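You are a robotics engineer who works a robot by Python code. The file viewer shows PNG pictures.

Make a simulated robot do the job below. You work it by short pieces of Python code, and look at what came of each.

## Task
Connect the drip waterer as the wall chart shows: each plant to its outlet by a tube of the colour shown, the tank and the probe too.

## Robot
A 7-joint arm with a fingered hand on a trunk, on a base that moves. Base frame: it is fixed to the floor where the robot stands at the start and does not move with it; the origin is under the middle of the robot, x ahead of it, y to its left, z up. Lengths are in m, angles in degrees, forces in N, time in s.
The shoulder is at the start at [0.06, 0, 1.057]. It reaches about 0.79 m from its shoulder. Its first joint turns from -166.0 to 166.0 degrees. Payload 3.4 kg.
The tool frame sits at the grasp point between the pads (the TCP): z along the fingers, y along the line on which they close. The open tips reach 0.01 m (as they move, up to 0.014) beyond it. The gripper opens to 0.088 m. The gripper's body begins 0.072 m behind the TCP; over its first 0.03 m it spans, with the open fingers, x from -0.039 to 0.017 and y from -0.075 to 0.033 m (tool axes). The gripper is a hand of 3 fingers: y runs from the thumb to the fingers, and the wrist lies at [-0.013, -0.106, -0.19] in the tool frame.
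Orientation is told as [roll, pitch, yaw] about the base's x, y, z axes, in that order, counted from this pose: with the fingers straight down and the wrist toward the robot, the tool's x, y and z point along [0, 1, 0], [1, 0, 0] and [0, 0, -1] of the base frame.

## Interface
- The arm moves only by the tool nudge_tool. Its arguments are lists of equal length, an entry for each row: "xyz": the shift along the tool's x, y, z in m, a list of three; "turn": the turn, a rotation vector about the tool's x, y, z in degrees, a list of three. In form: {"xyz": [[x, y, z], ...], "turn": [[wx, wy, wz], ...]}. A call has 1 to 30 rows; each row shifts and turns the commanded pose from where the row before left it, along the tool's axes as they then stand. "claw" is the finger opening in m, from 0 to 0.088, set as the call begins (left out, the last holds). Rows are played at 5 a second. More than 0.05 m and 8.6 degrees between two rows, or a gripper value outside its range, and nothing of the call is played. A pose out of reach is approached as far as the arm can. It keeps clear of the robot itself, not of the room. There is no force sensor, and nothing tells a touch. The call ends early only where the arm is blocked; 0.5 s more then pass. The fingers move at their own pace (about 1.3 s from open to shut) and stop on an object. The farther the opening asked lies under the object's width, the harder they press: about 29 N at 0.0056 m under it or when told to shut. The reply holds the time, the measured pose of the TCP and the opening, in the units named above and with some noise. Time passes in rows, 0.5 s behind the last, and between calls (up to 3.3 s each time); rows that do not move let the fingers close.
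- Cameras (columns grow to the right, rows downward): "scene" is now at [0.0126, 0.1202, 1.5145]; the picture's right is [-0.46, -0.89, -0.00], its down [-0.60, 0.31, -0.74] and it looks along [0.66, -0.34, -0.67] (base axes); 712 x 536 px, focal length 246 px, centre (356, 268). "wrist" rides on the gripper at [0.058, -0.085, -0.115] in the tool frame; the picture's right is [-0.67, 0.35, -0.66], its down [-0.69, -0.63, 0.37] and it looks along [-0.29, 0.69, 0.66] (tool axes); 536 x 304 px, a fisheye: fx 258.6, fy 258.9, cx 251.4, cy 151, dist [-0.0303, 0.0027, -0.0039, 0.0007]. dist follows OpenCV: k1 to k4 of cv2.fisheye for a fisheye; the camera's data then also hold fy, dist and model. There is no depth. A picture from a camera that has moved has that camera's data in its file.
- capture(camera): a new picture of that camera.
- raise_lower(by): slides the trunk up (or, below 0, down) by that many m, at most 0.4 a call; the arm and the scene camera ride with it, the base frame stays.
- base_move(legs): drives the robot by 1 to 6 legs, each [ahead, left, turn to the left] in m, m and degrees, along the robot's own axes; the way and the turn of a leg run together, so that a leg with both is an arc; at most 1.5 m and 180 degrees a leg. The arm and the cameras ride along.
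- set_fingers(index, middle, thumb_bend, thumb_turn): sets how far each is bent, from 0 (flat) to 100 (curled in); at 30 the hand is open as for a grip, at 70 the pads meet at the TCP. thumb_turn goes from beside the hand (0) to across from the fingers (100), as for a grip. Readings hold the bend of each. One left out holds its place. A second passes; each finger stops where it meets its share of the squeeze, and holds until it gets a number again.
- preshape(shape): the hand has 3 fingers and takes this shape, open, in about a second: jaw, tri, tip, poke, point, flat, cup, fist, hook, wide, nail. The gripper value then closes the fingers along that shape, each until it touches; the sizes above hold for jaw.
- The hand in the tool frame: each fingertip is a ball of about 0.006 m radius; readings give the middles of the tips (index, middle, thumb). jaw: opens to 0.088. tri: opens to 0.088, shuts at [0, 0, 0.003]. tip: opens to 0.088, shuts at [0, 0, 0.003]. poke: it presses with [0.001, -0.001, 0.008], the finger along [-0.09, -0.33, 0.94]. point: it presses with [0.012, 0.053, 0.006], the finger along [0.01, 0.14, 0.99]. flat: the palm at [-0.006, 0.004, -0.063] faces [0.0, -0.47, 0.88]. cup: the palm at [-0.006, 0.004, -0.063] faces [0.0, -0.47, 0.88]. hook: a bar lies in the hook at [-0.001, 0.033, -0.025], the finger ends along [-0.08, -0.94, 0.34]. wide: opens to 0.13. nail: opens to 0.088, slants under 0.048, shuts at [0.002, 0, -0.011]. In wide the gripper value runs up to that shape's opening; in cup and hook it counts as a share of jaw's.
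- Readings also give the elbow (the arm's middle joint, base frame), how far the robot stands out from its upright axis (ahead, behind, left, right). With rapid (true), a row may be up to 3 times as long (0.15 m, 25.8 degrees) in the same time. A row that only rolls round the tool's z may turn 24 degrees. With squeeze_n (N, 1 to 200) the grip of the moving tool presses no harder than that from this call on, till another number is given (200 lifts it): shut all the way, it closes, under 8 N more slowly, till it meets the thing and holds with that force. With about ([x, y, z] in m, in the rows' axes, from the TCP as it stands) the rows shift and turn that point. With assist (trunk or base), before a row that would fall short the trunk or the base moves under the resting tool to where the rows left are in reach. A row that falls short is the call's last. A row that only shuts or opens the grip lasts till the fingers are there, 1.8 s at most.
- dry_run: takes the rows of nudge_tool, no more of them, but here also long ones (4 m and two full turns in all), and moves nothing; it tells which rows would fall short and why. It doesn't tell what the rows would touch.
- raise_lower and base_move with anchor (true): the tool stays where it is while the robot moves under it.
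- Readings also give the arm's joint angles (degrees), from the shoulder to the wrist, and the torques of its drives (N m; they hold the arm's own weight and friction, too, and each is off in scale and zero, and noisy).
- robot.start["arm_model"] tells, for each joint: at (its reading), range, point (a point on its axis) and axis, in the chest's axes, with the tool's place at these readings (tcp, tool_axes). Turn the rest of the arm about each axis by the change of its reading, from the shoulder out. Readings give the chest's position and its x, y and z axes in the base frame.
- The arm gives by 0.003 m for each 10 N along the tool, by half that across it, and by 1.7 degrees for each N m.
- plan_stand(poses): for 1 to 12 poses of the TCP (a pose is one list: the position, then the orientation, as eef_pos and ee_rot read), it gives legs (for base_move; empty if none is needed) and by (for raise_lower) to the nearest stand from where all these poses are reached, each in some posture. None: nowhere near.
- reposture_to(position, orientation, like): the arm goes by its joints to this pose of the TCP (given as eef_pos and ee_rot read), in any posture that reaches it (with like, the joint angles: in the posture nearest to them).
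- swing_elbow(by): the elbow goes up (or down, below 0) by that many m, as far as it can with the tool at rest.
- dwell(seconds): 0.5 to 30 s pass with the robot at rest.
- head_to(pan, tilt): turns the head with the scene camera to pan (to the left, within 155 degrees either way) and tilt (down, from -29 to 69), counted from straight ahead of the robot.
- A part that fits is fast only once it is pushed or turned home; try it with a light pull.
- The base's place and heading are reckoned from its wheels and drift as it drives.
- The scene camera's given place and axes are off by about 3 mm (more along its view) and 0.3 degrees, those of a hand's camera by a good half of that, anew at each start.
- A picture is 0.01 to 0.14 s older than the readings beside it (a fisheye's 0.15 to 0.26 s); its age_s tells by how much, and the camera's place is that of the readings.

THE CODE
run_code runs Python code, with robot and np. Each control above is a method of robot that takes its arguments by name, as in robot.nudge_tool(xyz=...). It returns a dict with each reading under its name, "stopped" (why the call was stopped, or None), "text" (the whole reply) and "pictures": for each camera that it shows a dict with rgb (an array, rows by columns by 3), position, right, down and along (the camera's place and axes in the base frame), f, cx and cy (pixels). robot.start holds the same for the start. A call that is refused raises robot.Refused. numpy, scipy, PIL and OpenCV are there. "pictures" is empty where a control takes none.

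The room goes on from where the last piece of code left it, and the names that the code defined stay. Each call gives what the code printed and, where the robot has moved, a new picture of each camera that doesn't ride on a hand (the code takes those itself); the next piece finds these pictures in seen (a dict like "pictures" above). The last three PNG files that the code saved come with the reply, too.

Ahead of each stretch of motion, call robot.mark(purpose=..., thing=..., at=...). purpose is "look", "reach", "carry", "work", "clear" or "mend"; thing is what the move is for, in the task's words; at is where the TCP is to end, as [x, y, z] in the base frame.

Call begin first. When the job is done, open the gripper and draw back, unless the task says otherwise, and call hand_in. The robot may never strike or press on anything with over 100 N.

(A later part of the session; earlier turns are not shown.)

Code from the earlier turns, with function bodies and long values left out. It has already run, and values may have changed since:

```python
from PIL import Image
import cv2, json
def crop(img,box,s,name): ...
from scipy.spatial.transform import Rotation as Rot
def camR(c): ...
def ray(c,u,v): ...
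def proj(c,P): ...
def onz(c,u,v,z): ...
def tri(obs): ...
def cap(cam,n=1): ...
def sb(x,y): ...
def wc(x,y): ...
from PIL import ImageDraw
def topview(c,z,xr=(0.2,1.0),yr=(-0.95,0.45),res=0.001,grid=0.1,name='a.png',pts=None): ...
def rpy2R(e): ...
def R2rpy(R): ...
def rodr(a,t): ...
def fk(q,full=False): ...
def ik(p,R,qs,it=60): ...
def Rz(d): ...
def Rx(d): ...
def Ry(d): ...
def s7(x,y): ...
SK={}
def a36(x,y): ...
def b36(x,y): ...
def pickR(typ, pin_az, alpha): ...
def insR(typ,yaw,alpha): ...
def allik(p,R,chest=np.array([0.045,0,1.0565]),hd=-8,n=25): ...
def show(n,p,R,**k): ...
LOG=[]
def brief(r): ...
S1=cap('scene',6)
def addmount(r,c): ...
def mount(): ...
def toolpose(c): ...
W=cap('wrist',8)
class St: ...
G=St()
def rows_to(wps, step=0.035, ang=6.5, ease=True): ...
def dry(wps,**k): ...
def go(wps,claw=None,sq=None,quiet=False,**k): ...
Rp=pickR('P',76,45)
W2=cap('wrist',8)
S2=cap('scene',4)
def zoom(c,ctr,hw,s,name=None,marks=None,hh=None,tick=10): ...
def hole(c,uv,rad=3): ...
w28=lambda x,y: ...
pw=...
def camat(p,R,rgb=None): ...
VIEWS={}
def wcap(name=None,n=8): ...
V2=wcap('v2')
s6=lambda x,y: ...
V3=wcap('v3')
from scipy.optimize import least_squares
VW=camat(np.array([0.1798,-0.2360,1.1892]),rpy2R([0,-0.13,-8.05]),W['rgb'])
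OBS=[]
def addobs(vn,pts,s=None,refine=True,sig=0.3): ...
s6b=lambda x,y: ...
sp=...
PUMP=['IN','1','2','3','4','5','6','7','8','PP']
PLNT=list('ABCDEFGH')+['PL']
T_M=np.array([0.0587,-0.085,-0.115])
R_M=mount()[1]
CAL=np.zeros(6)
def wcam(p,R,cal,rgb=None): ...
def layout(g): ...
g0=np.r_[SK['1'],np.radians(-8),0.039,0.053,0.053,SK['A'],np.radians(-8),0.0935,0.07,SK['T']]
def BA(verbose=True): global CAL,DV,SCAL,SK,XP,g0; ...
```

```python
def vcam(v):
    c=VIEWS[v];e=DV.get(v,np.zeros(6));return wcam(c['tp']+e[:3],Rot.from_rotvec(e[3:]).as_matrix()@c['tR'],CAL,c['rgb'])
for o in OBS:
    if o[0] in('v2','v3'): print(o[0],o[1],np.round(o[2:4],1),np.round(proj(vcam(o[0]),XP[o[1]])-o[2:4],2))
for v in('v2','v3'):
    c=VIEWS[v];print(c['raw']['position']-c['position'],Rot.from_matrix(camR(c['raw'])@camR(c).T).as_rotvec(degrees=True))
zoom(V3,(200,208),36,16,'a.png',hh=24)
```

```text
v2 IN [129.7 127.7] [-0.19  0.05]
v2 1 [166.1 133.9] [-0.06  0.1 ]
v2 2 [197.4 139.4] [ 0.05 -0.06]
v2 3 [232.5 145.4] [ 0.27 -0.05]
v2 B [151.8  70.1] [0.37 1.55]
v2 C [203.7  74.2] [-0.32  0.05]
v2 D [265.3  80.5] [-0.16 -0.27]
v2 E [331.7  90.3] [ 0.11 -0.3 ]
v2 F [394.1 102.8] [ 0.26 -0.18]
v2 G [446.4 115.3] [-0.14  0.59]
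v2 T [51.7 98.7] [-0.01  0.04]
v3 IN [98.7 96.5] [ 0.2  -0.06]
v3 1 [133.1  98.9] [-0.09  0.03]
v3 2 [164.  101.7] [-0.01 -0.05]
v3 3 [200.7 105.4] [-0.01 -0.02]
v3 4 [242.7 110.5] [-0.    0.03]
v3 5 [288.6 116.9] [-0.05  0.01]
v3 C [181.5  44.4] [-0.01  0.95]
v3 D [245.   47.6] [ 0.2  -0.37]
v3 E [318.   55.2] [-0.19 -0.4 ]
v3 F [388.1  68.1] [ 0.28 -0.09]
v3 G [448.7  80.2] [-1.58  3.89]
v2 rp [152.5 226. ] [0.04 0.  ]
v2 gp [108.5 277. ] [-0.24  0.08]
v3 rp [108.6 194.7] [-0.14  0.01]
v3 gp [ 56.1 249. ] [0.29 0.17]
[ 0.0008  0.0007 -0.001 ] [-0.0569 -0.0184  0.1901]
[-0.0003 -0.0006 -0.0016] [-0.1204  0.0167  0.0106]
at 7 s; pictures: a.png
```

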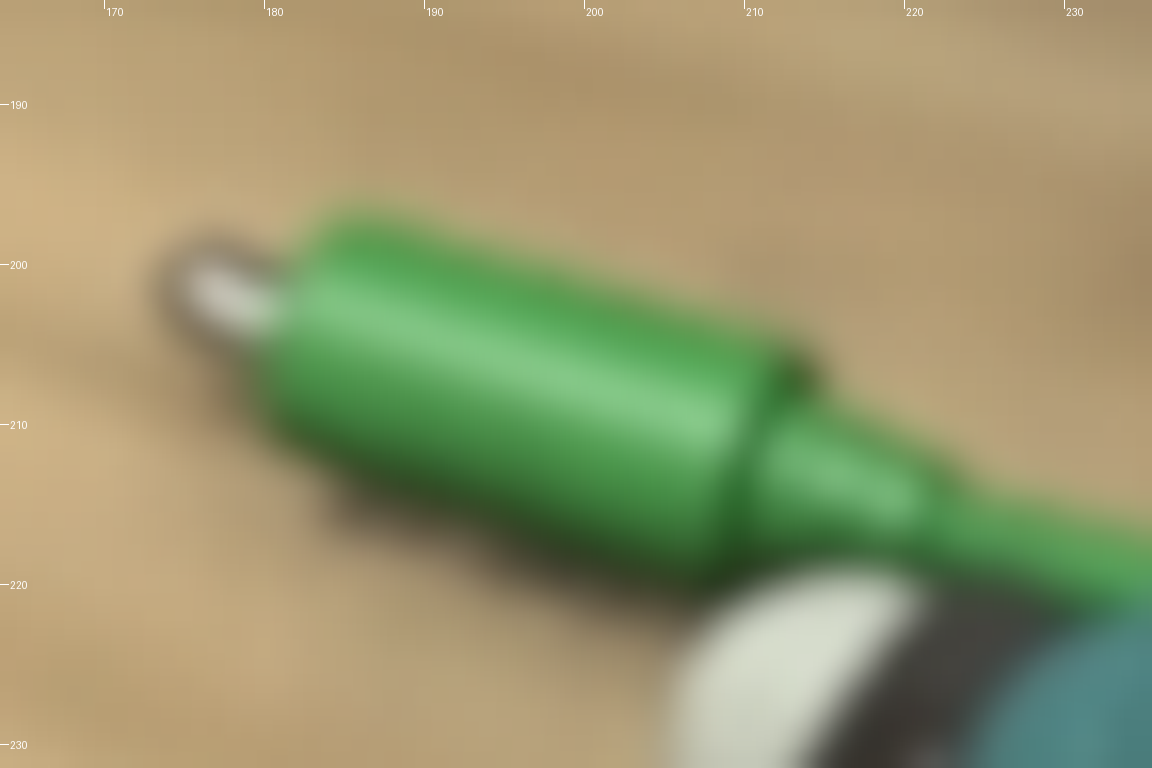

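```python
def rays(c,uv):
    uv=np.asarray(uv,float)
    if c.get('model')=='fisheye':
        x=(uv[...,0]-c['cx'])/c['f'];y=(uv[...,1]-c['cy'])/c['fy'];td=np.maximum(np.hypot(x,y),1e-9);k=c['dist'];t=td.copy()
        for i in range(10):t=td/(1+k[0]*t**2+k[1]*t**4+k[2]*t**6+k[3]*t**8)
        d=np.stack([np.sin(t)*x/td,np.sin(t)*y/td,np.cos(t)],-1)
    else:
        d=np.stack([(uv[...,0]-c['cx'])/c['f'],(uv[...,1]-c['cy'])/c['f'],np.ones(uv.shape[:-1])],-1);d/=np.linalg.norm(d,axis=-1,keepdims=True)
    return d@camR(c).T
RING=0.0072;HOLE=0.0026
def ringfit(c,P,search=0.005,rr=None,ret=False,mask=None):
    P=np.array(P,float);rr=rr or RING
    th=np.linspace(0,2*np.pi,24);cir=np.stack([np.cos(th),np.sin(th),0*th],-1)
    e=proj(c,P+cir*(rr+search+0.003));x0,y0=np.floor(e.min(0)).astype(int)-3;x1,y1=np.ceil(e.max(0)).astype(int)+4
    H,Wd=c['rgb'].shape[:2]
    if x0<0 or y0<0 or x1>Wd or y1>H: return None
    ss=3;uu,vv=np.meshgrid(x0-.5+(np.arange((x1-x0)*ss)+.5)/ss,y0-.5+(np.arange((y1-y0)*ss)+.5)/ss)
    d=rays(c,np.stack([uu,vv],-1));Q=c['position'][:2]+d[...,:2]*((P[2]-c['position'][2])/d[...,2])[...,None]
    Qc=Q[1::3,1::3];img=c['rgb'][y0:y1,x0:x1].astype(float);px=np.linalg.norm(P-c['position'])/c['f']/ss
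    sg=(1.0 if c.get('model') else 0.6)*ss
    def cost(xy,w,rr=rr,det=False):
        r=np.linalg.norm(Q-xy,axis=-1)
        a=cv2.GaussianBlur(np.clip((rr-r)/px+.5,0,1),(0,0),sg)[1::3,1::3];b=cv2.GaussianBlur(np.clip((HOLE-r)/px+.5,0,1),(0,0),sg)[1::3,1::3]
        A=np.stack([np.ones_like(a),a,b],-1)[w];Y=img[w];co=np.linalg.lstsq(A,Y,rcond=None)[0];res=Y-A@co
        if det:return 1-(res**2).sum()/max(((Y-Y.mean(0))**2).sum(),1e-9),co
        return res.ravel()
    def win(xy):
        w=cv2.dilate((np.linalg.norm(Qc-xy,axis=-1)<rr+0.0025).astype(np.uint8),np.ones((3,3),np.uint8))>0
        return w if mask is None else w&~mask[y0:y1,x0:x1]
    best=(-1,None)
    for dx in np.arange(-search,search+1e-9,0.00167):
        for dy in np.arange(-search,search+1e-9,0.00167):
            xy=P[:2]+[dx,dy];w=win(xy)
            if w.sum()<15:continue
            q,co=cost(xy,w,det=True)
            if co[2].mean()<-15 and np.abs(co[1]).max()>12 and q>best[0]:best=(q,xy)
    if best[1] is None:return None
    xy=best[1]
    for it in range(2):
        w=win(xy);s=least_squares(lambda x:cost(xy+x[:2]*1e-3,w,rr+(x[2]*1e-3 if ret else 0)),np.zeros(3)+1e-3,diff_step=None,x_scale=1,method='lm');xy=xy+s.x[:2]*1e-3
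    q,co=cost(xy,win(xy),det=True);Pn=np.r_[xy,P[2]]
    return (proj(c,Pn),q,Pn,rr+s.x[2]*1e-3)
def setobs(vn,keys,thr=0.85,search=0.005,mask=None):
    global OBS
    c=vcam(vn);OBS=[o for o in OBS if not(o[0]==vn and o[1] in keys)];out={}
    for k in keys:
        f=ringfit(c,SK[k],search,mask=mask)
        if f is None: out[k]=None;continue
        out[k]=(round(f[1],2),np.round((f[2]-SK[k])[:2]*1e3,1).tolist())
        if f[1]>thr:OBS.append((vn,k,f[0][0],f[0][1],0.2))
    print(vn,out)
for k in('3','4','E'):print(ringfit(vcam('v3'),SK[k],ret=True))
setobs('v2',['IN','1','2','3','A','B','C','D','E','F','G','T']);setobs('v3',['IN','1','2','3','4','5','B','C','D','E','F','G','H','T']);setobs('w',PUMP[:9])
BA()
```

```text
(array([200.7175, 105.491 ]), np.float64(0.9665179218965373), array([ 0.652 , -0.2114,  0.9239]), np.float64(0.008211320289908033))
(array([242.7643, 110.5992]), np.float64(0.9628270346078481), array([ 0.6465, -0.2509,  0.9239]), np.float64(0.008198445317881645))
(array([317.5873,  55.8718]), np.float64(0.7433413695617717), array([ 0.7662, -0.3271,  0.9344]), np.float64(0.008925705480314638))
v2 {'IN': (np.float64(0.99), [0.1, -0.3]), '1': (np.float64(0.99), [-0.0, -0.0]), '2': (np.float64(0.98), [-0.1, 0.0]), '3': (np.float64(0.97), [-0.2, 0.2]), 'A': (np.float64(0.71), [-2.0, -2.5]), 'B': (np.float64(0.73), [-1.0, -1.1]), 'C': (np.float64(0.71), [-0.4, -0.4]), 'D': (np.float64(0.81), [-1.5, -0.3]), 'E': (np.float64(0.74), [-1.7, 0.6]), 'F': (np.float64(0.76), [-2.0, 1.3]), 'G': (np.float64(0.62), [-3.2, 3.0]), 'T': (np.float64(0.89), [-1.3, -2.3])}
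v3 {'IN': (np.float64(0.99), [-0.0, 0.1]), '1': (np.float64(0.98), [-0.2, -0.1]), '2': (np.float64(0.98), [-0.2, -0.2]), '3': (np.float64(0.97), [-0.1, -0.1]), '4': (np.float64(0.96), [-0.1, -0.1]), '5': (np.float64(0.0), [-6.0, -4.9]), 'B': (np.float64(0.68), [-4.9, -3.1]), 'C': (np.float64(0.71), [-3.3, -1.2]), 'D': (np.float64(0.69), [-3.2, -0.3]), 'E': (np.float64(0.74), [-4.1, 0.8]), 'F': (np.float64(0.7), [-3.1, 2.0]), 'G': (np.float64(0.64), [-4.0, 4.2]), 'H': (np.float64(0.61), [-5.8, 7.5]), 'T': (np.float64(0.83), [-1.4, -1.1])}
w {'IN': (np.float64(1.0), [-0.4, -0.2]), '1': (np.float64(1.0), [-0.0, -0.1]), '2': (np.float64(1.0), [-0.3, 0.0]), '3': (np.float64(1.0), [-0.2, 0.4]), '4': (np.float64(1.0), [0.1, -0.3]), '5': (np.float64(0.99), [0.1, -0.1]), '6': (np.float64(1.0), [0.3, -0.2]), '7': (np.float64(1.0), [0.5, 0.3]), '8': (np.float64(1.0), [0.3, -0.4])}
cal mm [-0.8 -0.2 -0. ] +- [1.8 1.7 1.5] deg [-0.11  0.09 -0.19] scene [-1.  -1.2 -0.3] [0.15 0.09 0.16]
g [ 0.664  -0.1319  0.9237 -0.1379  0.0399  0.0548  0.0516  0.9006  0.0347  0.8717 -0.133   0.1038  0.0758  0.6899  0.0767  0.9587] 
sd mm [2.6 1.7 2.1 6.  0.2 0.4 1.7 1.9 2.9 2.3 7.7 0.5 3.1 3.  2.3 2.4]
s1 rms 0.16 max 0.69 dv [0.1 0.  0.1] [-0.01 -0.03 -0.03]
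v2 rms 0.12 max 0.33 dv [-1.2 -0.5  0.1] [-0.2   0.06  0.26]
v3 rms 0.11 max 0.36 dv [ 0.6  0.5 -0.3] [-0.01 -0.03 -0.05]
w rms 0.26 max 0.9 dv [ 0.1 -0.   0.1] [ 0.08 -0.05 -0.06]
gp [ 0.5011 -0.1188  0.891 ]
rp [ 0.5652 -0.1441  0.8902]
at 7 s; pictures: none, as the robot has not moved
```

```python
RING=0.0082
g0[7:13]=[0.8175,0.043,0.9355,-0.138,0.0935,0.068];SK=layout(g0)
setobs('v2',['B','C','D','E','F','G','T'],0.7);setobs('v3',['C','D','E','F','G'],0.7)
BA()
PB=dict(r=0.0065,L=0.024,cl=0.009,cr0=0.0045,cr1=0.003,pl=0.011,pr=0.0024)
def frame(a):
    e1=np.cross(a,[0.3,0.5,0.8]);e1/=np.linalg.norm(e1);return e1,np.cross(a,e1)
_th=np.linspace(0,2*np.pi,32,endpoint=False)
def circ(c0,a,r):
    e1,e2=frame(a);return c0+r*(np.outer(np.cos(_th),e1)+np.outer(np.sin(_th),e2))
from scipy.spatial import ConvexHull
def hull(pts):
    h=ConvexHull(pts);return pts[h.vertices],h.equations
def plugparts(c,F,a,pb=None):
    # F: centre of the body's front face, a: pin direction
    pb=pb or PB
    body=hull(proj(c,np.vstack([circ(F,a,pb['r']),circ(F-a*pb['L'],a,pb['r'])])))
    cone=hull(proj(c,np.vstack([circ(F-a*pb['L'],a,pb['cr0']),circ(F-a*(pb['L']+pb['cl']),a,pb['cr1'])])))
    pr=pb['pr'];pin=hull(proj(c,np.vstack([circ(F,a,pr)]+[circ(F+a*(pb['pl']-pr+pr*np.sin(t)),a,pr*np.cos(t)+1e-5) for t in(0,.5,1,1.57)])))
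    return body,cone,pin
def plugmarks(c,F,a,pb=None):
    ps=plugparts(c,F,a,pb);m=[(np.vstack([p[0],p[0][:1]]),(255,0,255,200)) for p in ps]
    cb=proj(c,circ(F-a*(pb or PB)['L'],a,(pb or PB)['r']));m.append((np.vstack([cb,cb[:1]]),(255,255,255,120)))
    cb=proj(c,circ(F,a,(pb or PB)['r']));m.append((np.vstack([cb,cb[:1]]),(255,255,255,120)))
    return m+[(proj(c,F+a*(pb or PB)['pl']),(0,255,255))]
def feat(img,col):
    I=img.astype(float);R_,G_,B_=I[...,0],I[...,1],I[...,2]
    if col=='green': return (G_-0.5*R_-0.5*B_-0.4*np.maximum(B_-R_,0))/(I.sum(-1)/3+25)
    if col=='red': return (R_-1.2*G_)/(I.sum(-1)/3+25)
    if col=='yellow': return (0.25*R_+0.75*G_-B_)/(I.sum(-1)/3+25)
    if col=='blue': return (B_-0.5*R_-0.5*G_)/(I.sum(-1)/3+25)
    if col=='black': return -I.mean(-1)/100
def azel(az,el=0): return np.array([np.cos(np.radians(az))*np.cos(np.radians(el)),np.sin(np.radians(az))*np.cos(np.radians(el)),np.sin(np.radians(el))])
def silfit(cs,col,model,x0,masks=None,prior=None,verbose=True,iters=3):
    # model(x,c)->(F,a,pb); x in mm/deg
    from scipy.special import erf
    x=np.array(x0,float)
    for it in range(iters):
        data=[]
        for i,c in enumerate(cs):
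            F,a,pb=model(x,c);b,co,_=plugparts(c,F,a,pb);e=np.vstack([b[0],co[0]]);m=8 if it==0 else 4
            u0,v0=np.maximum(np.floor(e.min(0)).astype(int)-m,0);u1,v1=np.minimum(np.ceil(e.max(0)).astype(int)+m,[c['rgb'].shape[1]-1,c['rgb'].shape[0]-1])
            uu,vv=np.meshgrid(np.arange(u0,u1+1),np.arange(v0,v1+1));U=np.stack([uu.ravel(),vv.ravel(),np.ones(uu.size)],1)
            sdb=(U@b[1].T).max(1);ok=sdb<m
            if masks and masks[i] is not None: ok&=~masks[i][vv.ravel(),uu.ravel()]
            data.append((U[ok],feat(c['rgb'],col)[vv.ravel(),uu.ravel()][ok]))
        def f(x):
            res=[]
            for c,(U,y) in zip(cs,data):
                F,a,pb=model(x,c);b,co,_=plugparts(c,F,a,pb);sd=np.minimum((U@b[1].T).max(1),(U@co[1].T).max(1))
                m_=0.5-0.5*erf(sd/((2.5 if it==0 else 1.2)*1.414));A=np.stack([m_,1-m_],1);k=np.linalg.lstsq(A,y,rcond=None)[0]
                res.append((A@k-y)/(np.percentile(y,90)-np.percentile(y,10))/0.15)
            if prior is not None:res.append(prior(x))
            return np.concatenate(res)
        s=least_squares(f,x,loss='soft_l1',diff_step=None,x_scale=1.0,jac='3-point',max_nfev=25);x=s.x
    if verbose:print('fit',x.round(2),'rms',np.sqrt(np.mean(s.fun**2)).round(2))
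    return x
def handmask(c,extra=0):
    I=c['rgb'].astype(float);m=(I[...,0]-I[...,2])<0.16*I.mean(-1)
    return m
c3=vcam('v3');P=onz(c3,184,205,0.8905);print(P)
mk=np.zeros((304,536),bool);mk[218:,204:]=True
def mdl(x,c):
    pb=dict(PB);pb['r']=x[3]*1e-3;pb['L']=x[4]*1e-3;return np.array([x[0]*1e-3,x[1]*1e-3,0.8905]),azel(x[2]),pb
x=silfit([c3],'green',mdl,[P[0]*1e3,P[1]*1e3,78,6.5,24],[mk])
zoom(c3,(200,208),36,16,'a.png',hh=24,marks=plugmarks(c3,*mdl(x,c3)))
```

```text
v2 {'B': (np.float64(0.74), [0.2, -1.2]), 'C': (np.float64(0.76), [1.0, -0.3]), 'D': (np.float64(0.88), [0.7, 0.0]), 'E': (np.float64(0.81), [0.2, 1.3]), 'F': (np.float64(0.84), [0.6, 2.6]), 'G': (np.float64(0.71), [-0.3, 5.1]), 'T': (np.float64(0.94), [0.2, 0.1])}
v3 {'C': (np.float64(0.76), [-1.7, -1.8]), 'D': (np.float64(0.78), [-1.9, -0.9]), 'E': (np.float64(0.79), [-0.9, 0.4]), 'F': (np.float64(0.78), [1.0, 1.2]), 'G': (np.float64(0.71), [0.3, 3.0])}
cal mm [-0.9 -0.3  0.2] +- [1.8 1.7 1.5] deg [-0.08  0.07 -0.23] scene [-1.6 -1.8 -0.5] [0.09 0.13 0.12]
g [ 0.6637 -0.1318  0.9234 -0.137   0.0399  0.0548  0.0519  0.8216  0.0453  0.933  -0.1332  0.0941  0.0677  0.6896  0.0769  0.9577] 
sd mm [2.5 1.7 2.  4.3 0.2 0.4 1.6 3.4 2.2 2.2 4.2 0.5 2.7 3.  2.2 2.1]
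s1 rms 0.17 max 0.7 dv [0.1 0.1 0.1] [-0.01 -0.01 -0.03]
v2 rms 0.09 max 0.22 dv [-1.7 -0.4  0.4] [-0.41  0.07  0.19]
v3 rms 0.12 max 0.29 dv [ 0.7  0.5 -0.6] [ 0.01 -0.07 -0.02]
w rms 0.26 max 0.88 dv [ 0.1 -0.1  0.1] [ 0.07 -0.04 -0.08]
gp [ 0.5008 -0.1188  0.8905]
rp [ 0.565  -0.1441  0.8898]
[ 0.5665 -0.2156  0.8905]
fit [ 567.2  -215.72   77.29    6.14   22.81] rms 0.74
at 7 s; pictures: a.png
```

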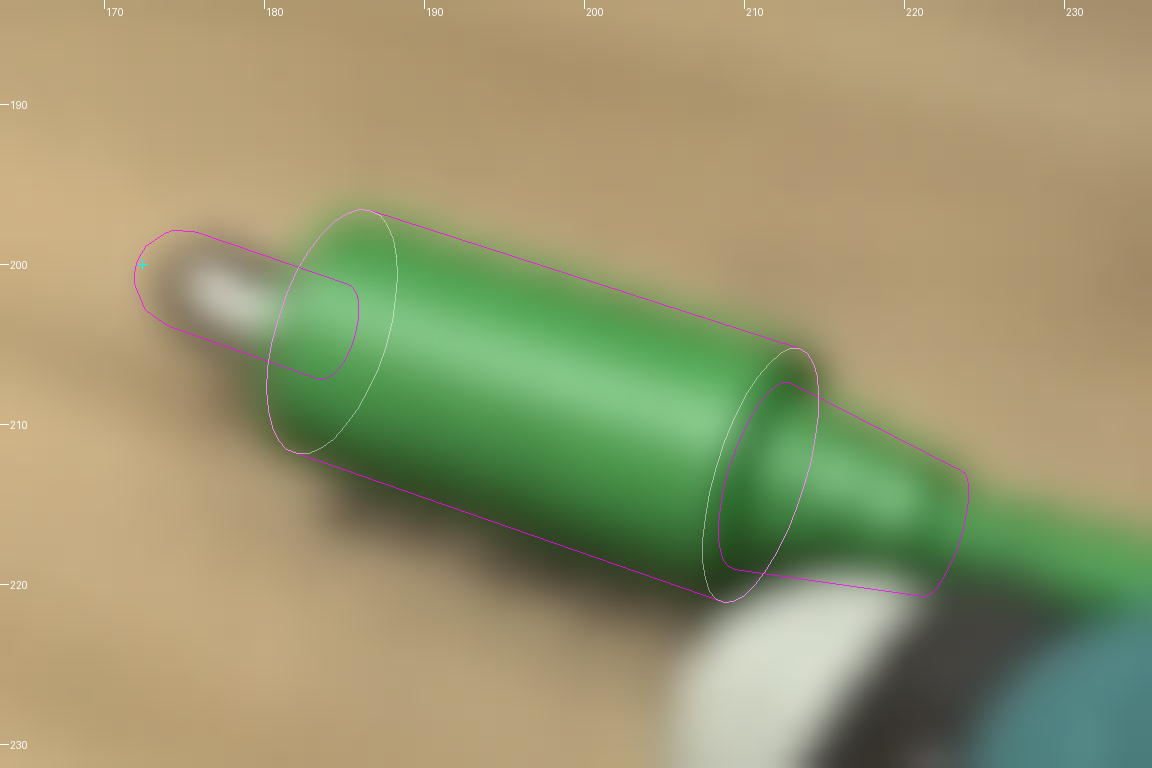

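```python
PB.update(r=0.0063,L=0.023,pl=0.010,pr=0.0023)
ZP=0.8905
F,a,_=mdl(x,c3);Rp=pickR('P',x[2],45)
grip=F-a*0.014;grip[2]=ZP+0.0007
tcp=grip-Rp[:,2]*0.003;print(tcp)
r=go([(tcp-a*0.004+[0,0,0.010],Rp,0.015),(tcp,Rp,0.005)],claw=0.03);print(r['fingertips'])
def wcap(name=None,n=8):
    c=cap('wrist',n);addmount(G.r,c);d=wcam(G.p,G.R,CAL,c['rgb']);d['raw']=c;d['r']=G.r;d['stand']=getattr(G,'stand',0)
    if name:VIEWS[name]=d
    return d
V=wcap('v4');crop(V['rgb'],(0,0,536,304),2.8,'c.png')
tips=[G.p+G.R@np.array(t) for t in r['fingertips']]
zoom(V,(230,200),50,10,'a.png',marks=plugmarks(V,F,a)+[(proj(V,t),(255,255,0)) for t in tips])
```

```text
[ 0.5637 -0.2314  0.8933]
t 8.3 cmd [ 0.5637 -0.2314  0.8933] dev mm [ 0.6 -0.5 -1.5] deg [ 0.   0.  -0.1] gap 0.0297 q [ 22  53 -28  82  87  74 -67] elb [ 0.3  -0.11  1.19] tq [-0.01, -11.6, -1.7, -4.75, 0.65, 0.21, 0.02] chest z 1.0566
[[-0.0002, 0.021, 0.0027], [-0.0076, -0.0037, -0.0403], [0.0001, -0.0221, 0.003]]
at 8 s; pictures: scene, c.png, a.png
```

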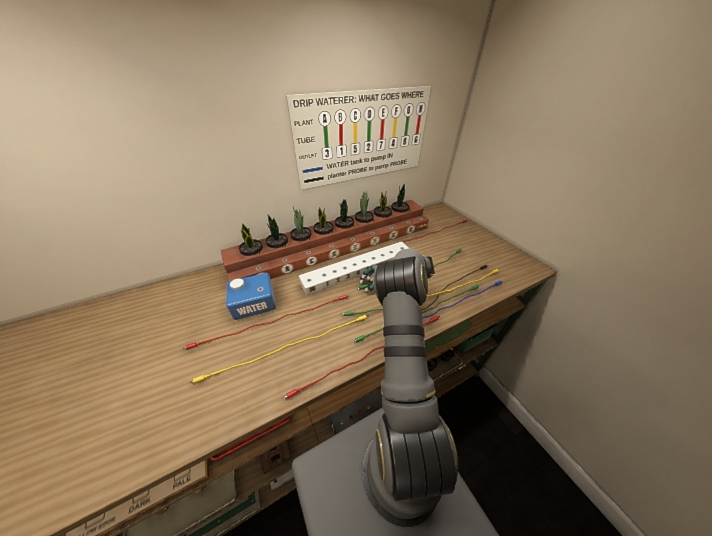

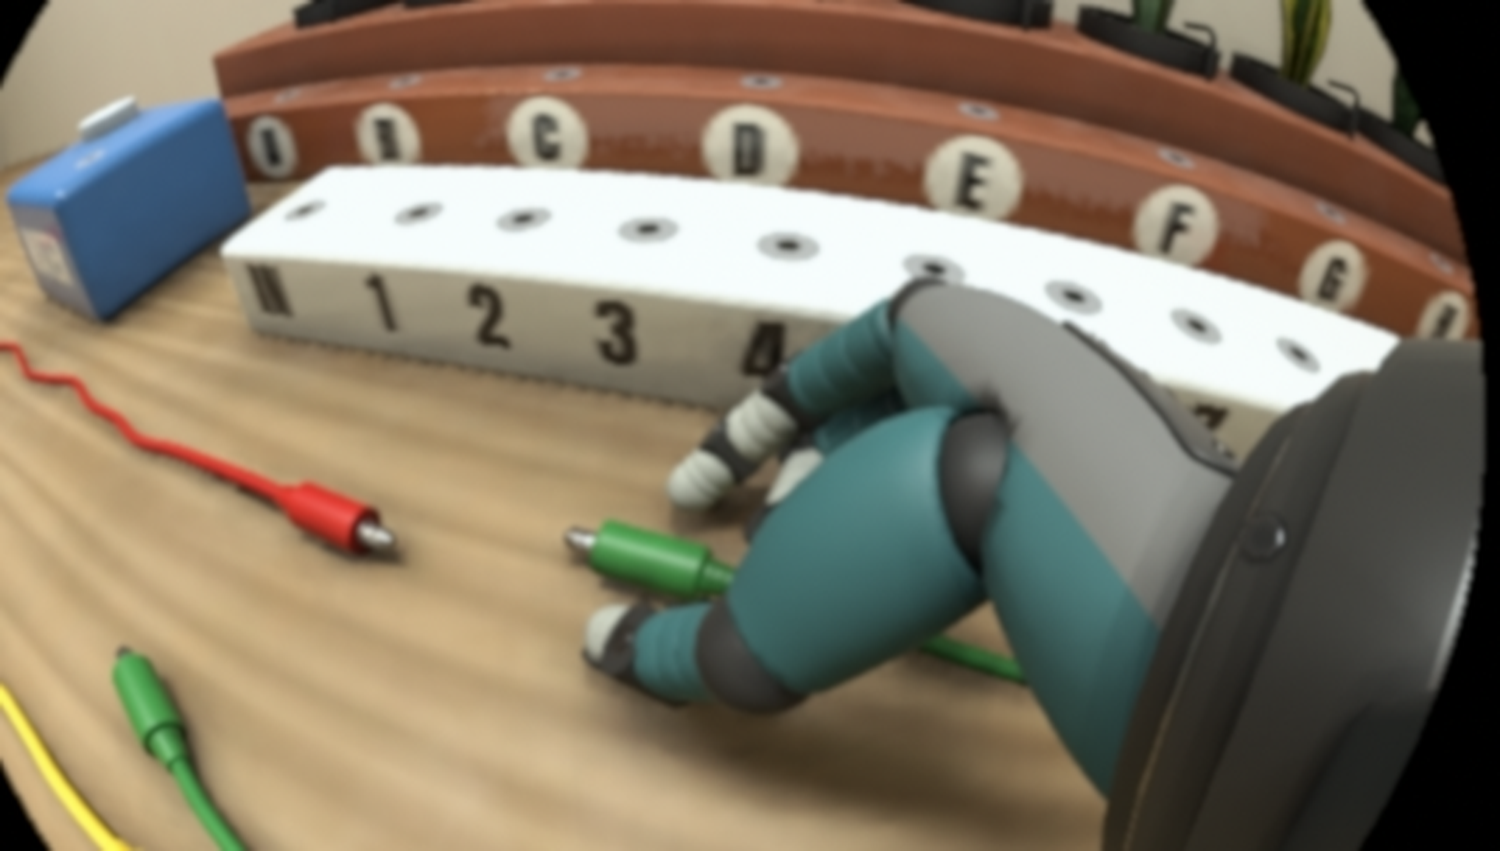

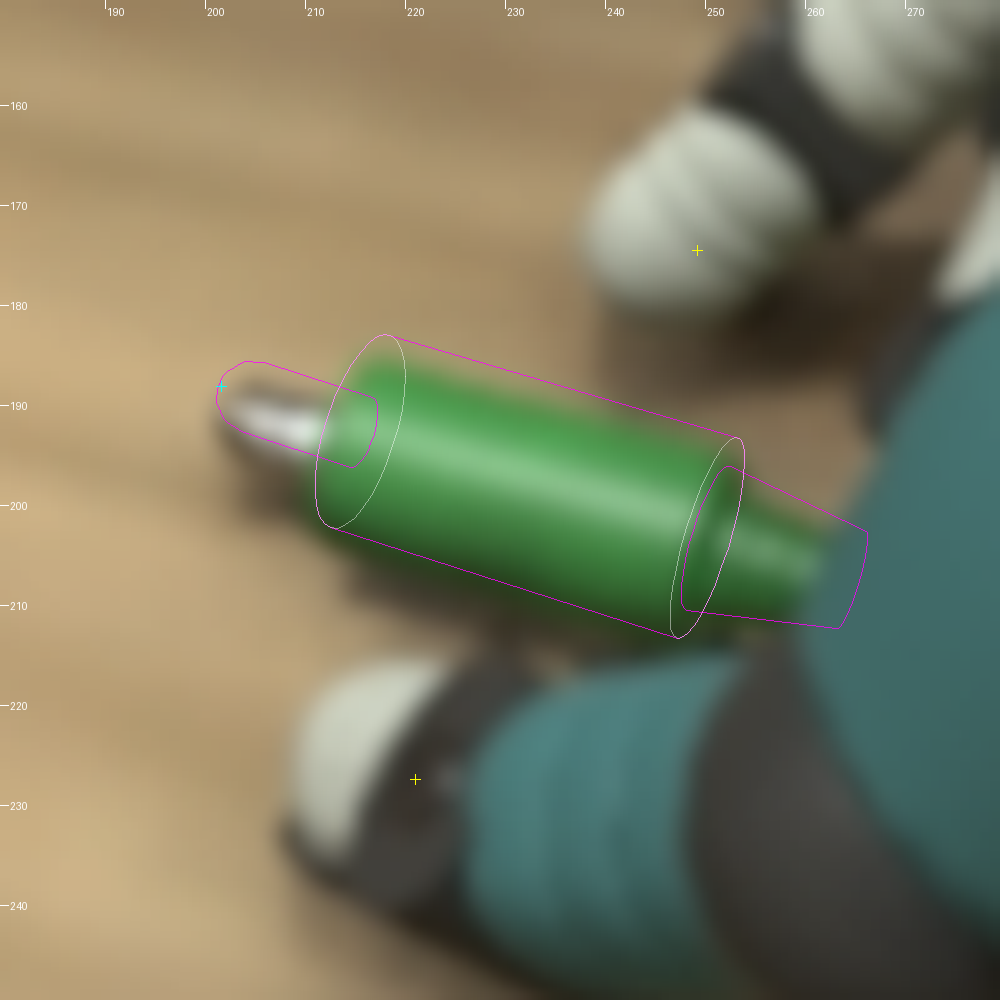

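```python
setobs('v4',['IN','1','2','3','4','6','7','8'],0.9);setobs('v4',['C','D','E','F'],0.7)
OBS=[o for o in OBS if o[1] not in('rp','gp')]
BA()
c3=vcam('v3');c4=vcam('v4')
mk4=np.zeros((304,536),bool);mk4[213:,:]=True;mk4[:,258:]=True
def mdl(x,c):
    pb=dict(PB);pb['r']=x[4]*1e-3;pb['L']=x[5]*1e-3;return x[:3]*1e-3,azel(x[3]),pb
x=silfit([c3,c4],'green',mdl,[567,-215.7,890,77,6.3,23],[mk,mk4])
# red plug over three views
c2=vcam('v2');P=onz(c4,130,189,0.889)
xr=silfit([c2,c3,c4],'red',mdl,[P[0]*1e3,P[1]*1e3,889,-100,6.3,23])
zoom(c4,(230,200),50,10,'a.png',marks=plugmarks(c4,*mdl(x,c4)))
zoom(c4,(122,186),30,16,'b.png',marks=plugmarks(c4,*mdl(xr,c4)))
print(c4['tp'],G.p)
```

```text
v4 {'IN': (np.float64(0.99), [-3.1, -0.1]), '1': (np.float64(0.99), [-2.5, -0.0]), '2': (np.float64(0.99), [-2.2, 0.1]), '3': (np.float64(0.99), [-1.8, 0.1]), '4': (np.float64(0.99), [-1.3, 0.2]), '6': (np.float64(0.99), [-0.7, 0.1]), '7': (np.float64(0.99), [-0.3, 0.0]), '8': (np.float64(0.99), [-0.1, -0.1])}
v4 {'C': (np.float64(0.77), [-2.8, 1.1]), 'D': (np.float64(0.66), [-3.3, 0.7]), 'E': (np.float64(0.74), [-2.6, 1.3]), 'F': (np.float64(0.7), [0.1, 0.4])}
cal mm [-0.5 -0.2  0.3] +- [1.6 1.6 1.5] deg [-0.1   0.09 -0.19] scene [-0.8 -1.7 -0.5] [0.08 0.09 0.07]
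g [ 0.6628 -0.1317  0.9237 -0.1356  0.0399  0.0547  0.0521  0.8205  0.0456  0.933  -0.1321  0.094   0.0675  0.6886  0.0769  0.9578] 
sd mm [2.1 1.6 1.7 3.8 0.1 0.3 1.6 3.  2.  1.9 4.  0.4 2.7 2.7 2.1 1.9]
s1 rms 0.12 max 0.41 dv [0.1 0.  0.1] [-0.01 -0.01 -0.02]
v2 rms 0.09 max 0.2 dv [-2.4 -0.6  0.4] [-0.42  0.08  0.29]
v3 rms 0.09 max 0.3 dv [ 0.   0.4 -0.6] [-0.01 -0.04  0.05]
v4 rms 0.08 max 0.29 dv [0.8 0.2 0.1] [ 0.05 -0.02 -0.25]
w rms 0.07 max 0.16 dv [ 0.1 -0.1  0. ] [ 0.03 -0.02 -0.04]
fit [ 565.59 -215.9   892.4    77.65    6.07   22.28] rms 0.86
fit [ 561.76 -151.58  891.49 -101.72    6.02   17.4 ] rms 0.94
[ 0.5645 -0.2313  0.8934] [ 0.5637 -0.2314  0.8933]
at 8 s; pictures: a.png, b.png
```

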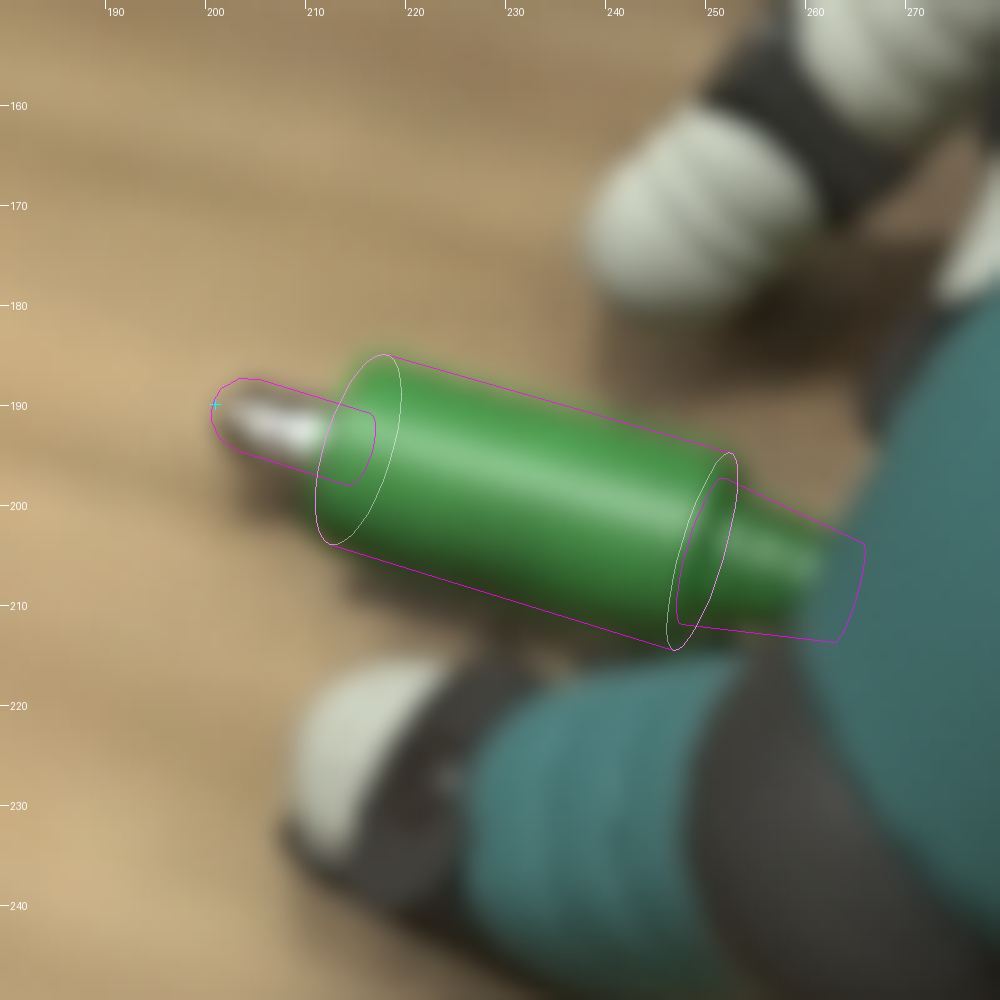

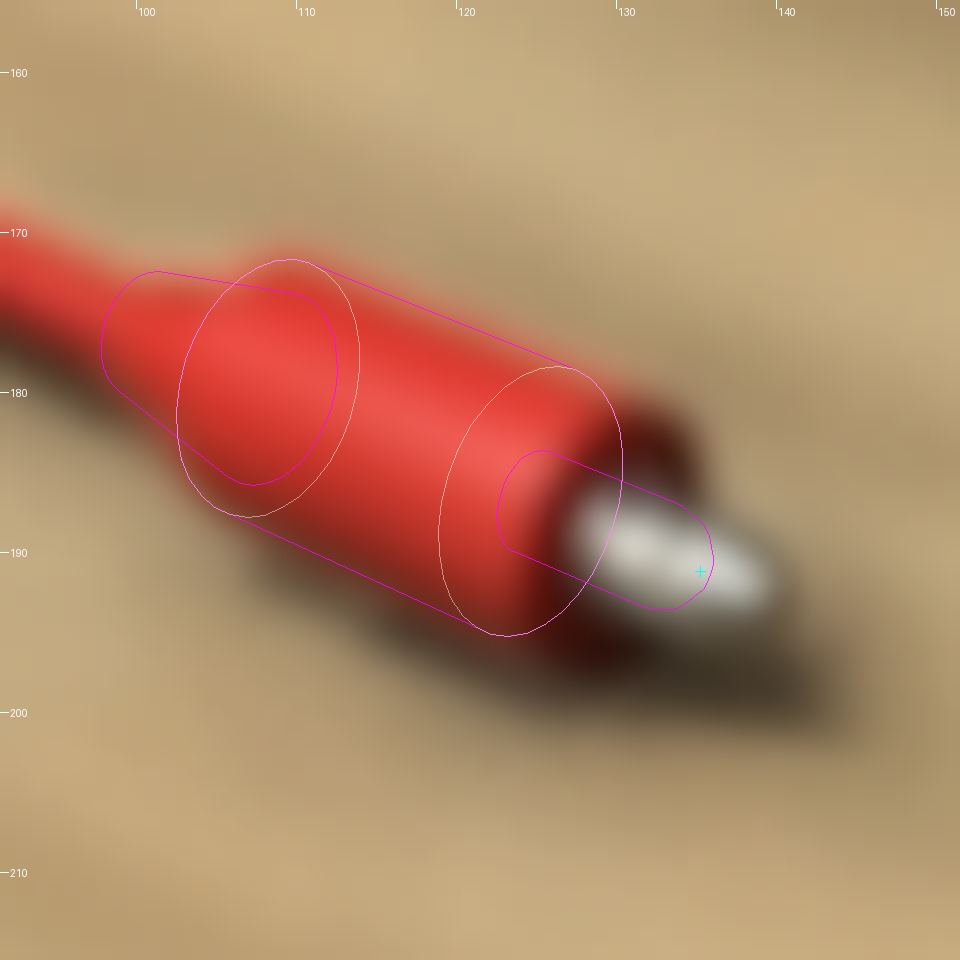

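```python
def grip(claw,sq=None):
    kw=dict(xyz=[[0,0,0]],turn=[[0,0,0]],claw=claw)
    if sq:kw['squeeze_n']=sq
    r=robot.nudge_tool(**kw);G.r=r;LOG.append((r,G.p.copy(),G.R.copy()))
    print('t',r['clock'],'gap',r['finger_gap'],'tips',r['fingertips'],'bend',r['bend'],'dev',np.round((np.array(r['eef_pos'])-G.p)*1e3,1),'tq',r['joint torques']);return r
r=grip(0.0)
V=wcap('v5');tips=[G.p+G.R@np.array(t) for t in r['fingertips']]
F,a,_=mdl(x,c4);Ft,at=c4['tR'].T@(F-c4['tp']),c4['tR'].T@a;print(Ft,at)
zoom(V,(230,200),50,10,'a.png',marks=plugmarks(V,G.p+G.R@Ft,G.R@at)+[(proj(V,t),(255,255,0)) for t in tips])
```

```text
t 10.0 gap 0.0069 tips [[0.0023, 0.006, 0.0018], [-0.0071, -0.0031, -0.0437], [0.0012, -0.0052, 0.0003]] bend [70.0, 96.0, 68.0, 100.0] dev [-0.2 -0.6  3.5] tq [0.87, -8.63, -2.61, -2.75, -0.92, -0.56, -0.14]
[ 0.0101 -0.0023  0.0115] [ 0.7064 -0.0107  0.7078]
at 10 s; pictures: scene, a.png
```

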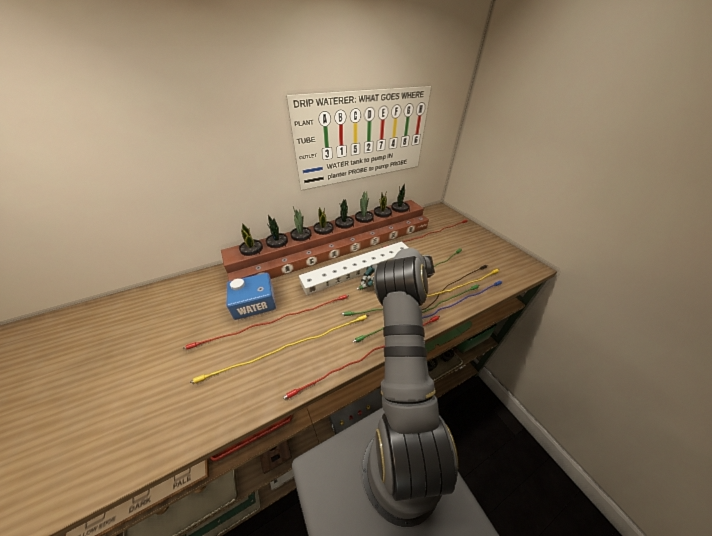

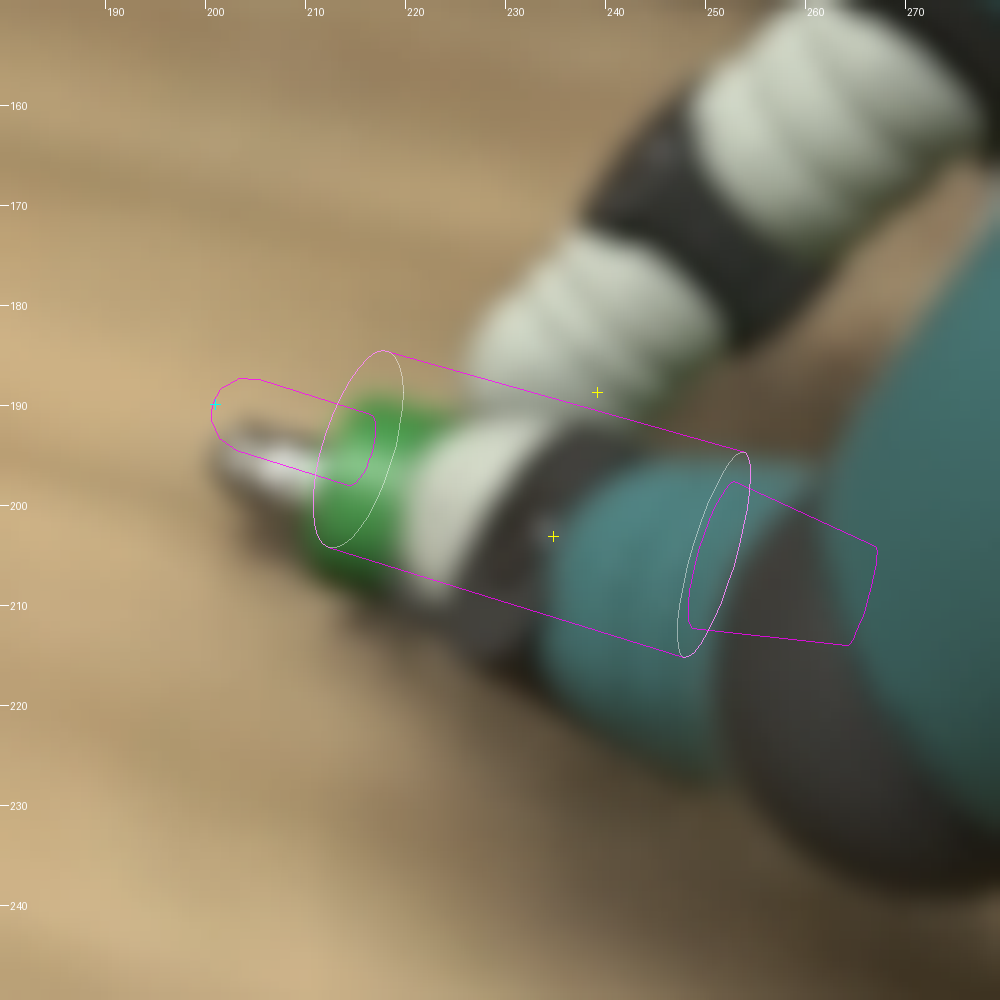

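```python
def pnp(c,keys,pts=None,sig_t=0.003,sig_r=0.5,thr=0.85,search=0.005,mask=None,verbose=True):
    ob=[]
    for k in keys:
        f=ringfit(c,SK[k],search,mask=mask)
        if f is not None and f[1]>(thr if k in PUMP else thr-0.15):ob.append((k,f[0]))
    def cam(e):return wcam(c['tp']+e[:3]*1e-3,Rot.from_rotvec(np.radians(e[3:])).as_matrix()@c['tR'],CAL,c['rgb'])
    def f(e):
        cc=cam(e);return np.concatenate([(proj(cc,SK[k])-uv)/0.2 for k,uv in ob]+[e[:3]*1e-3/sig_t,e[3:]/sig_r])
    s=least_squares(f,np.zeros(6),loss='soft_l1')
    if verbose:print('pnp',[k for k,_ in ob],'dev mm/deg',s.x.round(2),'rms px',(np.sqrt(np.mean(s.fun[:-6]**2))*0.2).round(2) if ob else None)
    return cam(s.x)
c5=pnp(V,['IN','1','2','3','4','6','7','8','C','D','E','F'],sig_t=0.005,sig_r=1.5)
tips=[c5['tp']+c5['tR']@np.array(t) for t in r['fingertips']];print(tips)
zoom(c5,(230,200),50,10,'a.png',marks=plugmarks(c5,F,a)+[(proj(c5,t),(255,255,0)) for t in tips])
robot.mark(purpose='mend',thing='green tube for plant A',at=G.p.tolist())
r=grip(0.026)
V=wcap('v6');c6=pnp(V,['IN','1','2','3','4','6','7','8','C','D','E','F'])
tips=[c6['tp']+c6['tR']@np.array(t) for t in r['fingertips']];print(tips)
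zoom(c6,(230,200),50,10,'b.png',marks=plugmarks(c6,F,a)+[(proj(c6,t),(255,255,0)) for t in tips])
```

```text
pnp ['IN', '1', '2', '3', '4', '7', '8', 'D', 'E', 'F'] dev mm/deg [ 0.82  0.23  1.94  0.08 -0.21 -0.21] rms px 0.08
[array([ 0.571 , -0.2297,  0.8956]), array([ 0.5533, -0.2656,  0.921 ]), array([ 0.5596, -0.229 ,  0.8959])]
t 11.2 gap 0.0262 tips [[-0.0001, 0.0188, 0.0029], [-0.0069, -0.0033, -0.0396], [0.0, -0.0208, 0.0036]] bend [57.0, 93.0, 58.0, 100.0] dev [ 0.4 -0.7 -0.5] tq [0.0, -11.97, -1.78, -4.76, 0.65, 0.2, 0.04]
pnp ['IN', '1', '2', '3', '4', '6', '7', '8', 'C', 'E', 'F'] dev mm/deg [ 0.79  0.26 -0.67  0.06 -0.14 -0.24] rms px 0.06
[array([ 0.5832, -0.2335,  0.8906]), array([ 0.5538, -0.2625,  0.9157]), array([ 0.5448, -0.224 ,  0.8901])]
at 11 s; pictures: scene, a.png, b.png
```

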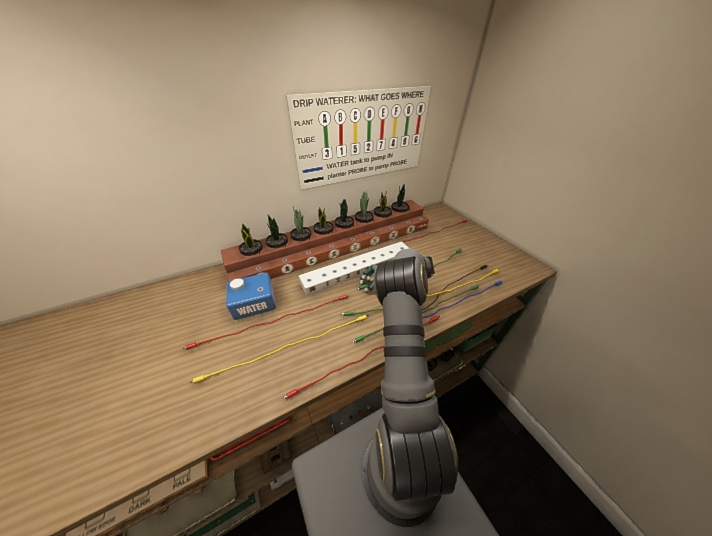

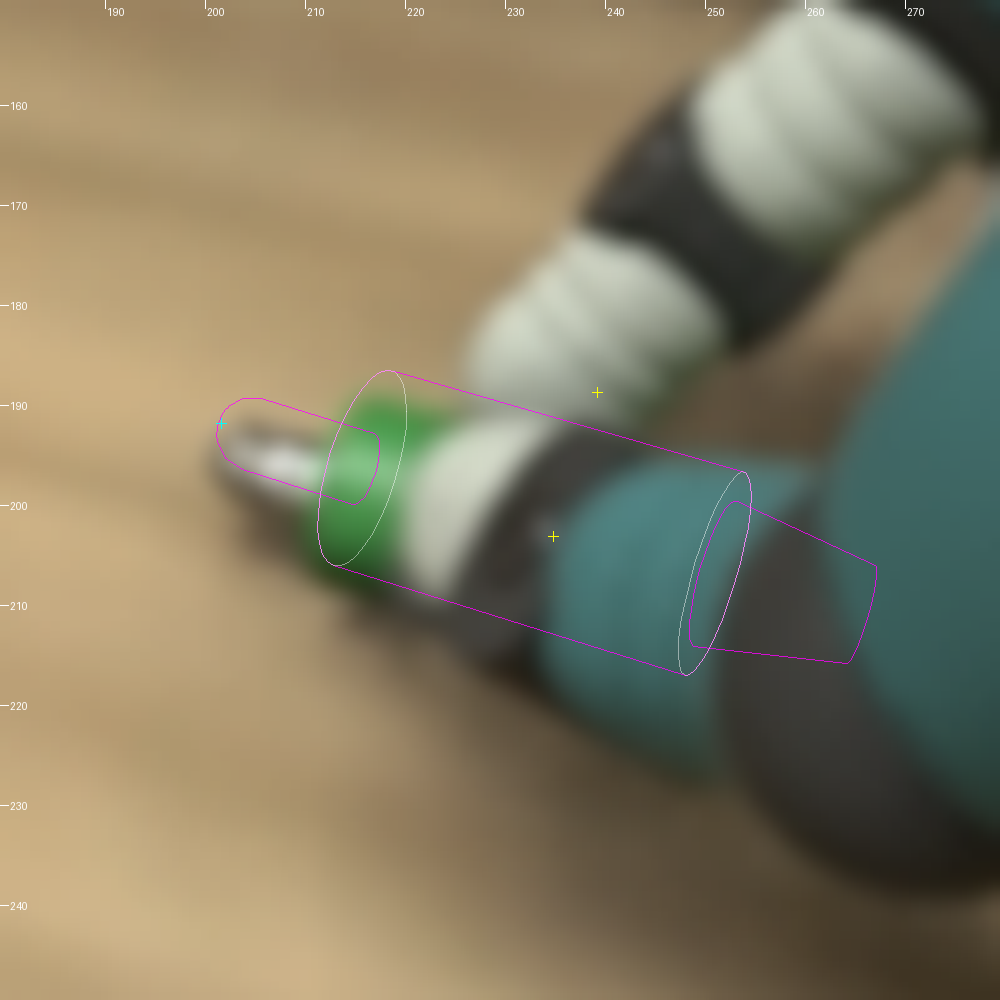

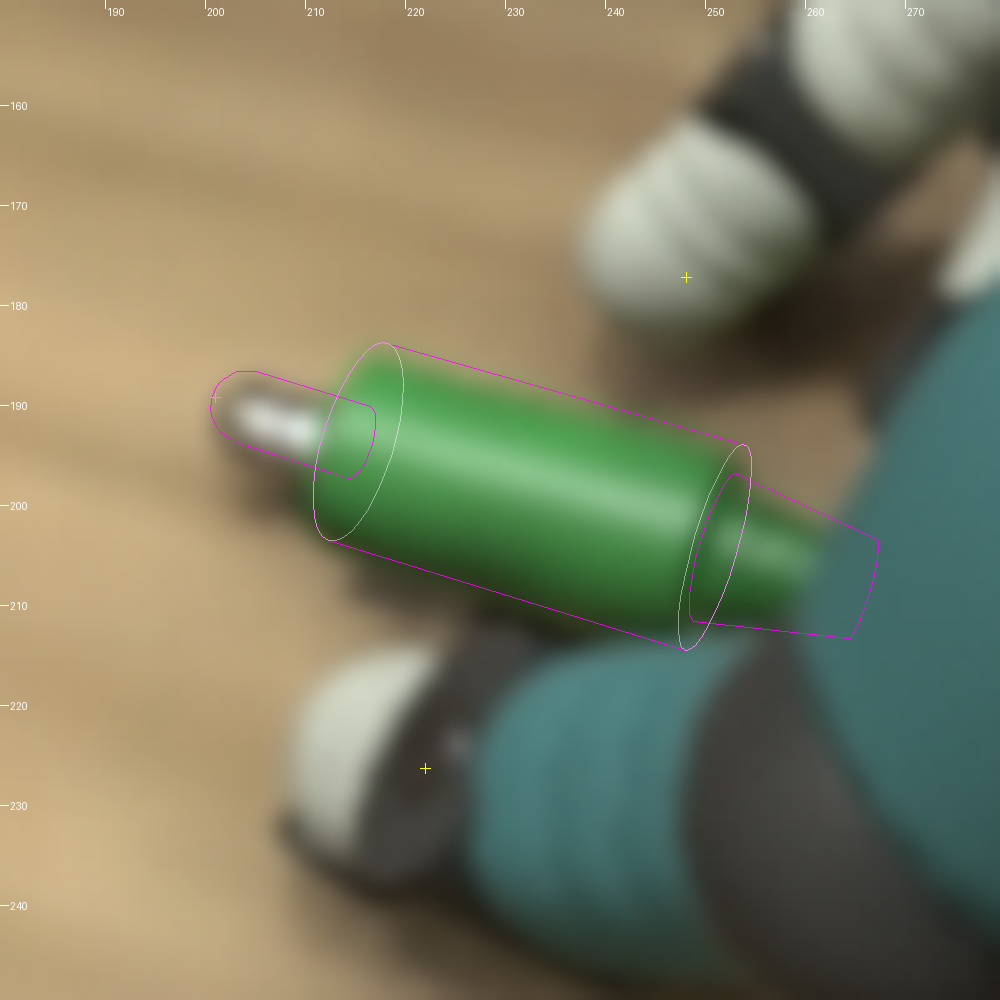

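```python
robot.mark(purpose='reach',thing='green tube for plant A',at=(G.p+[0,0,-0.004]).tolist())
r=go([(G.p+[0,0,-0.004],None,0.002)]);print(r['fingertips'])
V=wcap('v7');c7=pnp(V,['IN','1','2','3','4','6','7','8','C','D','E','F'])
tips=[c7['tp']+c7['tR']@np.array(t) for t in r['fingertips']];print(tips)
zoom(c7,(240,205),60,9,'b.png',marks=plugmarks(c7,F,a)+[(proj(c7,t),(255,255,0)) for t in tips])
```

```text
t 11.8 cmd [ 0.5637 -0.2314  0.8893] dev mm [0.  1.7 1. ] deg [-0.  -0.1 -0.1] gap 0.0264 q [ 22  54 -27  82  87  73 -67] elb [ 0.31 -0.12  1.19] tq [-0.15, -10.13, -1.12, -4.17, 0.12, 0.1, -0.05] chest z 1.0567
[[-0.0001, 0.0188, 0.0029], [-0.0069, -0.0033, -0.0396], [0.0017, -0.0193, 0.0028]]
pnp ['IN', '1', '2', '3', '4', '6', '7', '8', 'D'] dev mm/deg [ 0.65  0.38  1.79  0.05 -0.01 -0.23] rms px 0.05
[array([ 0.5831, -0.2333,  0.889 ]), array([ 0.5537, -0.2624,  0.9142]), array([ 0.5462, -0.2236,  0.8903])]
at 12 s; pictures: scene, b.png
```

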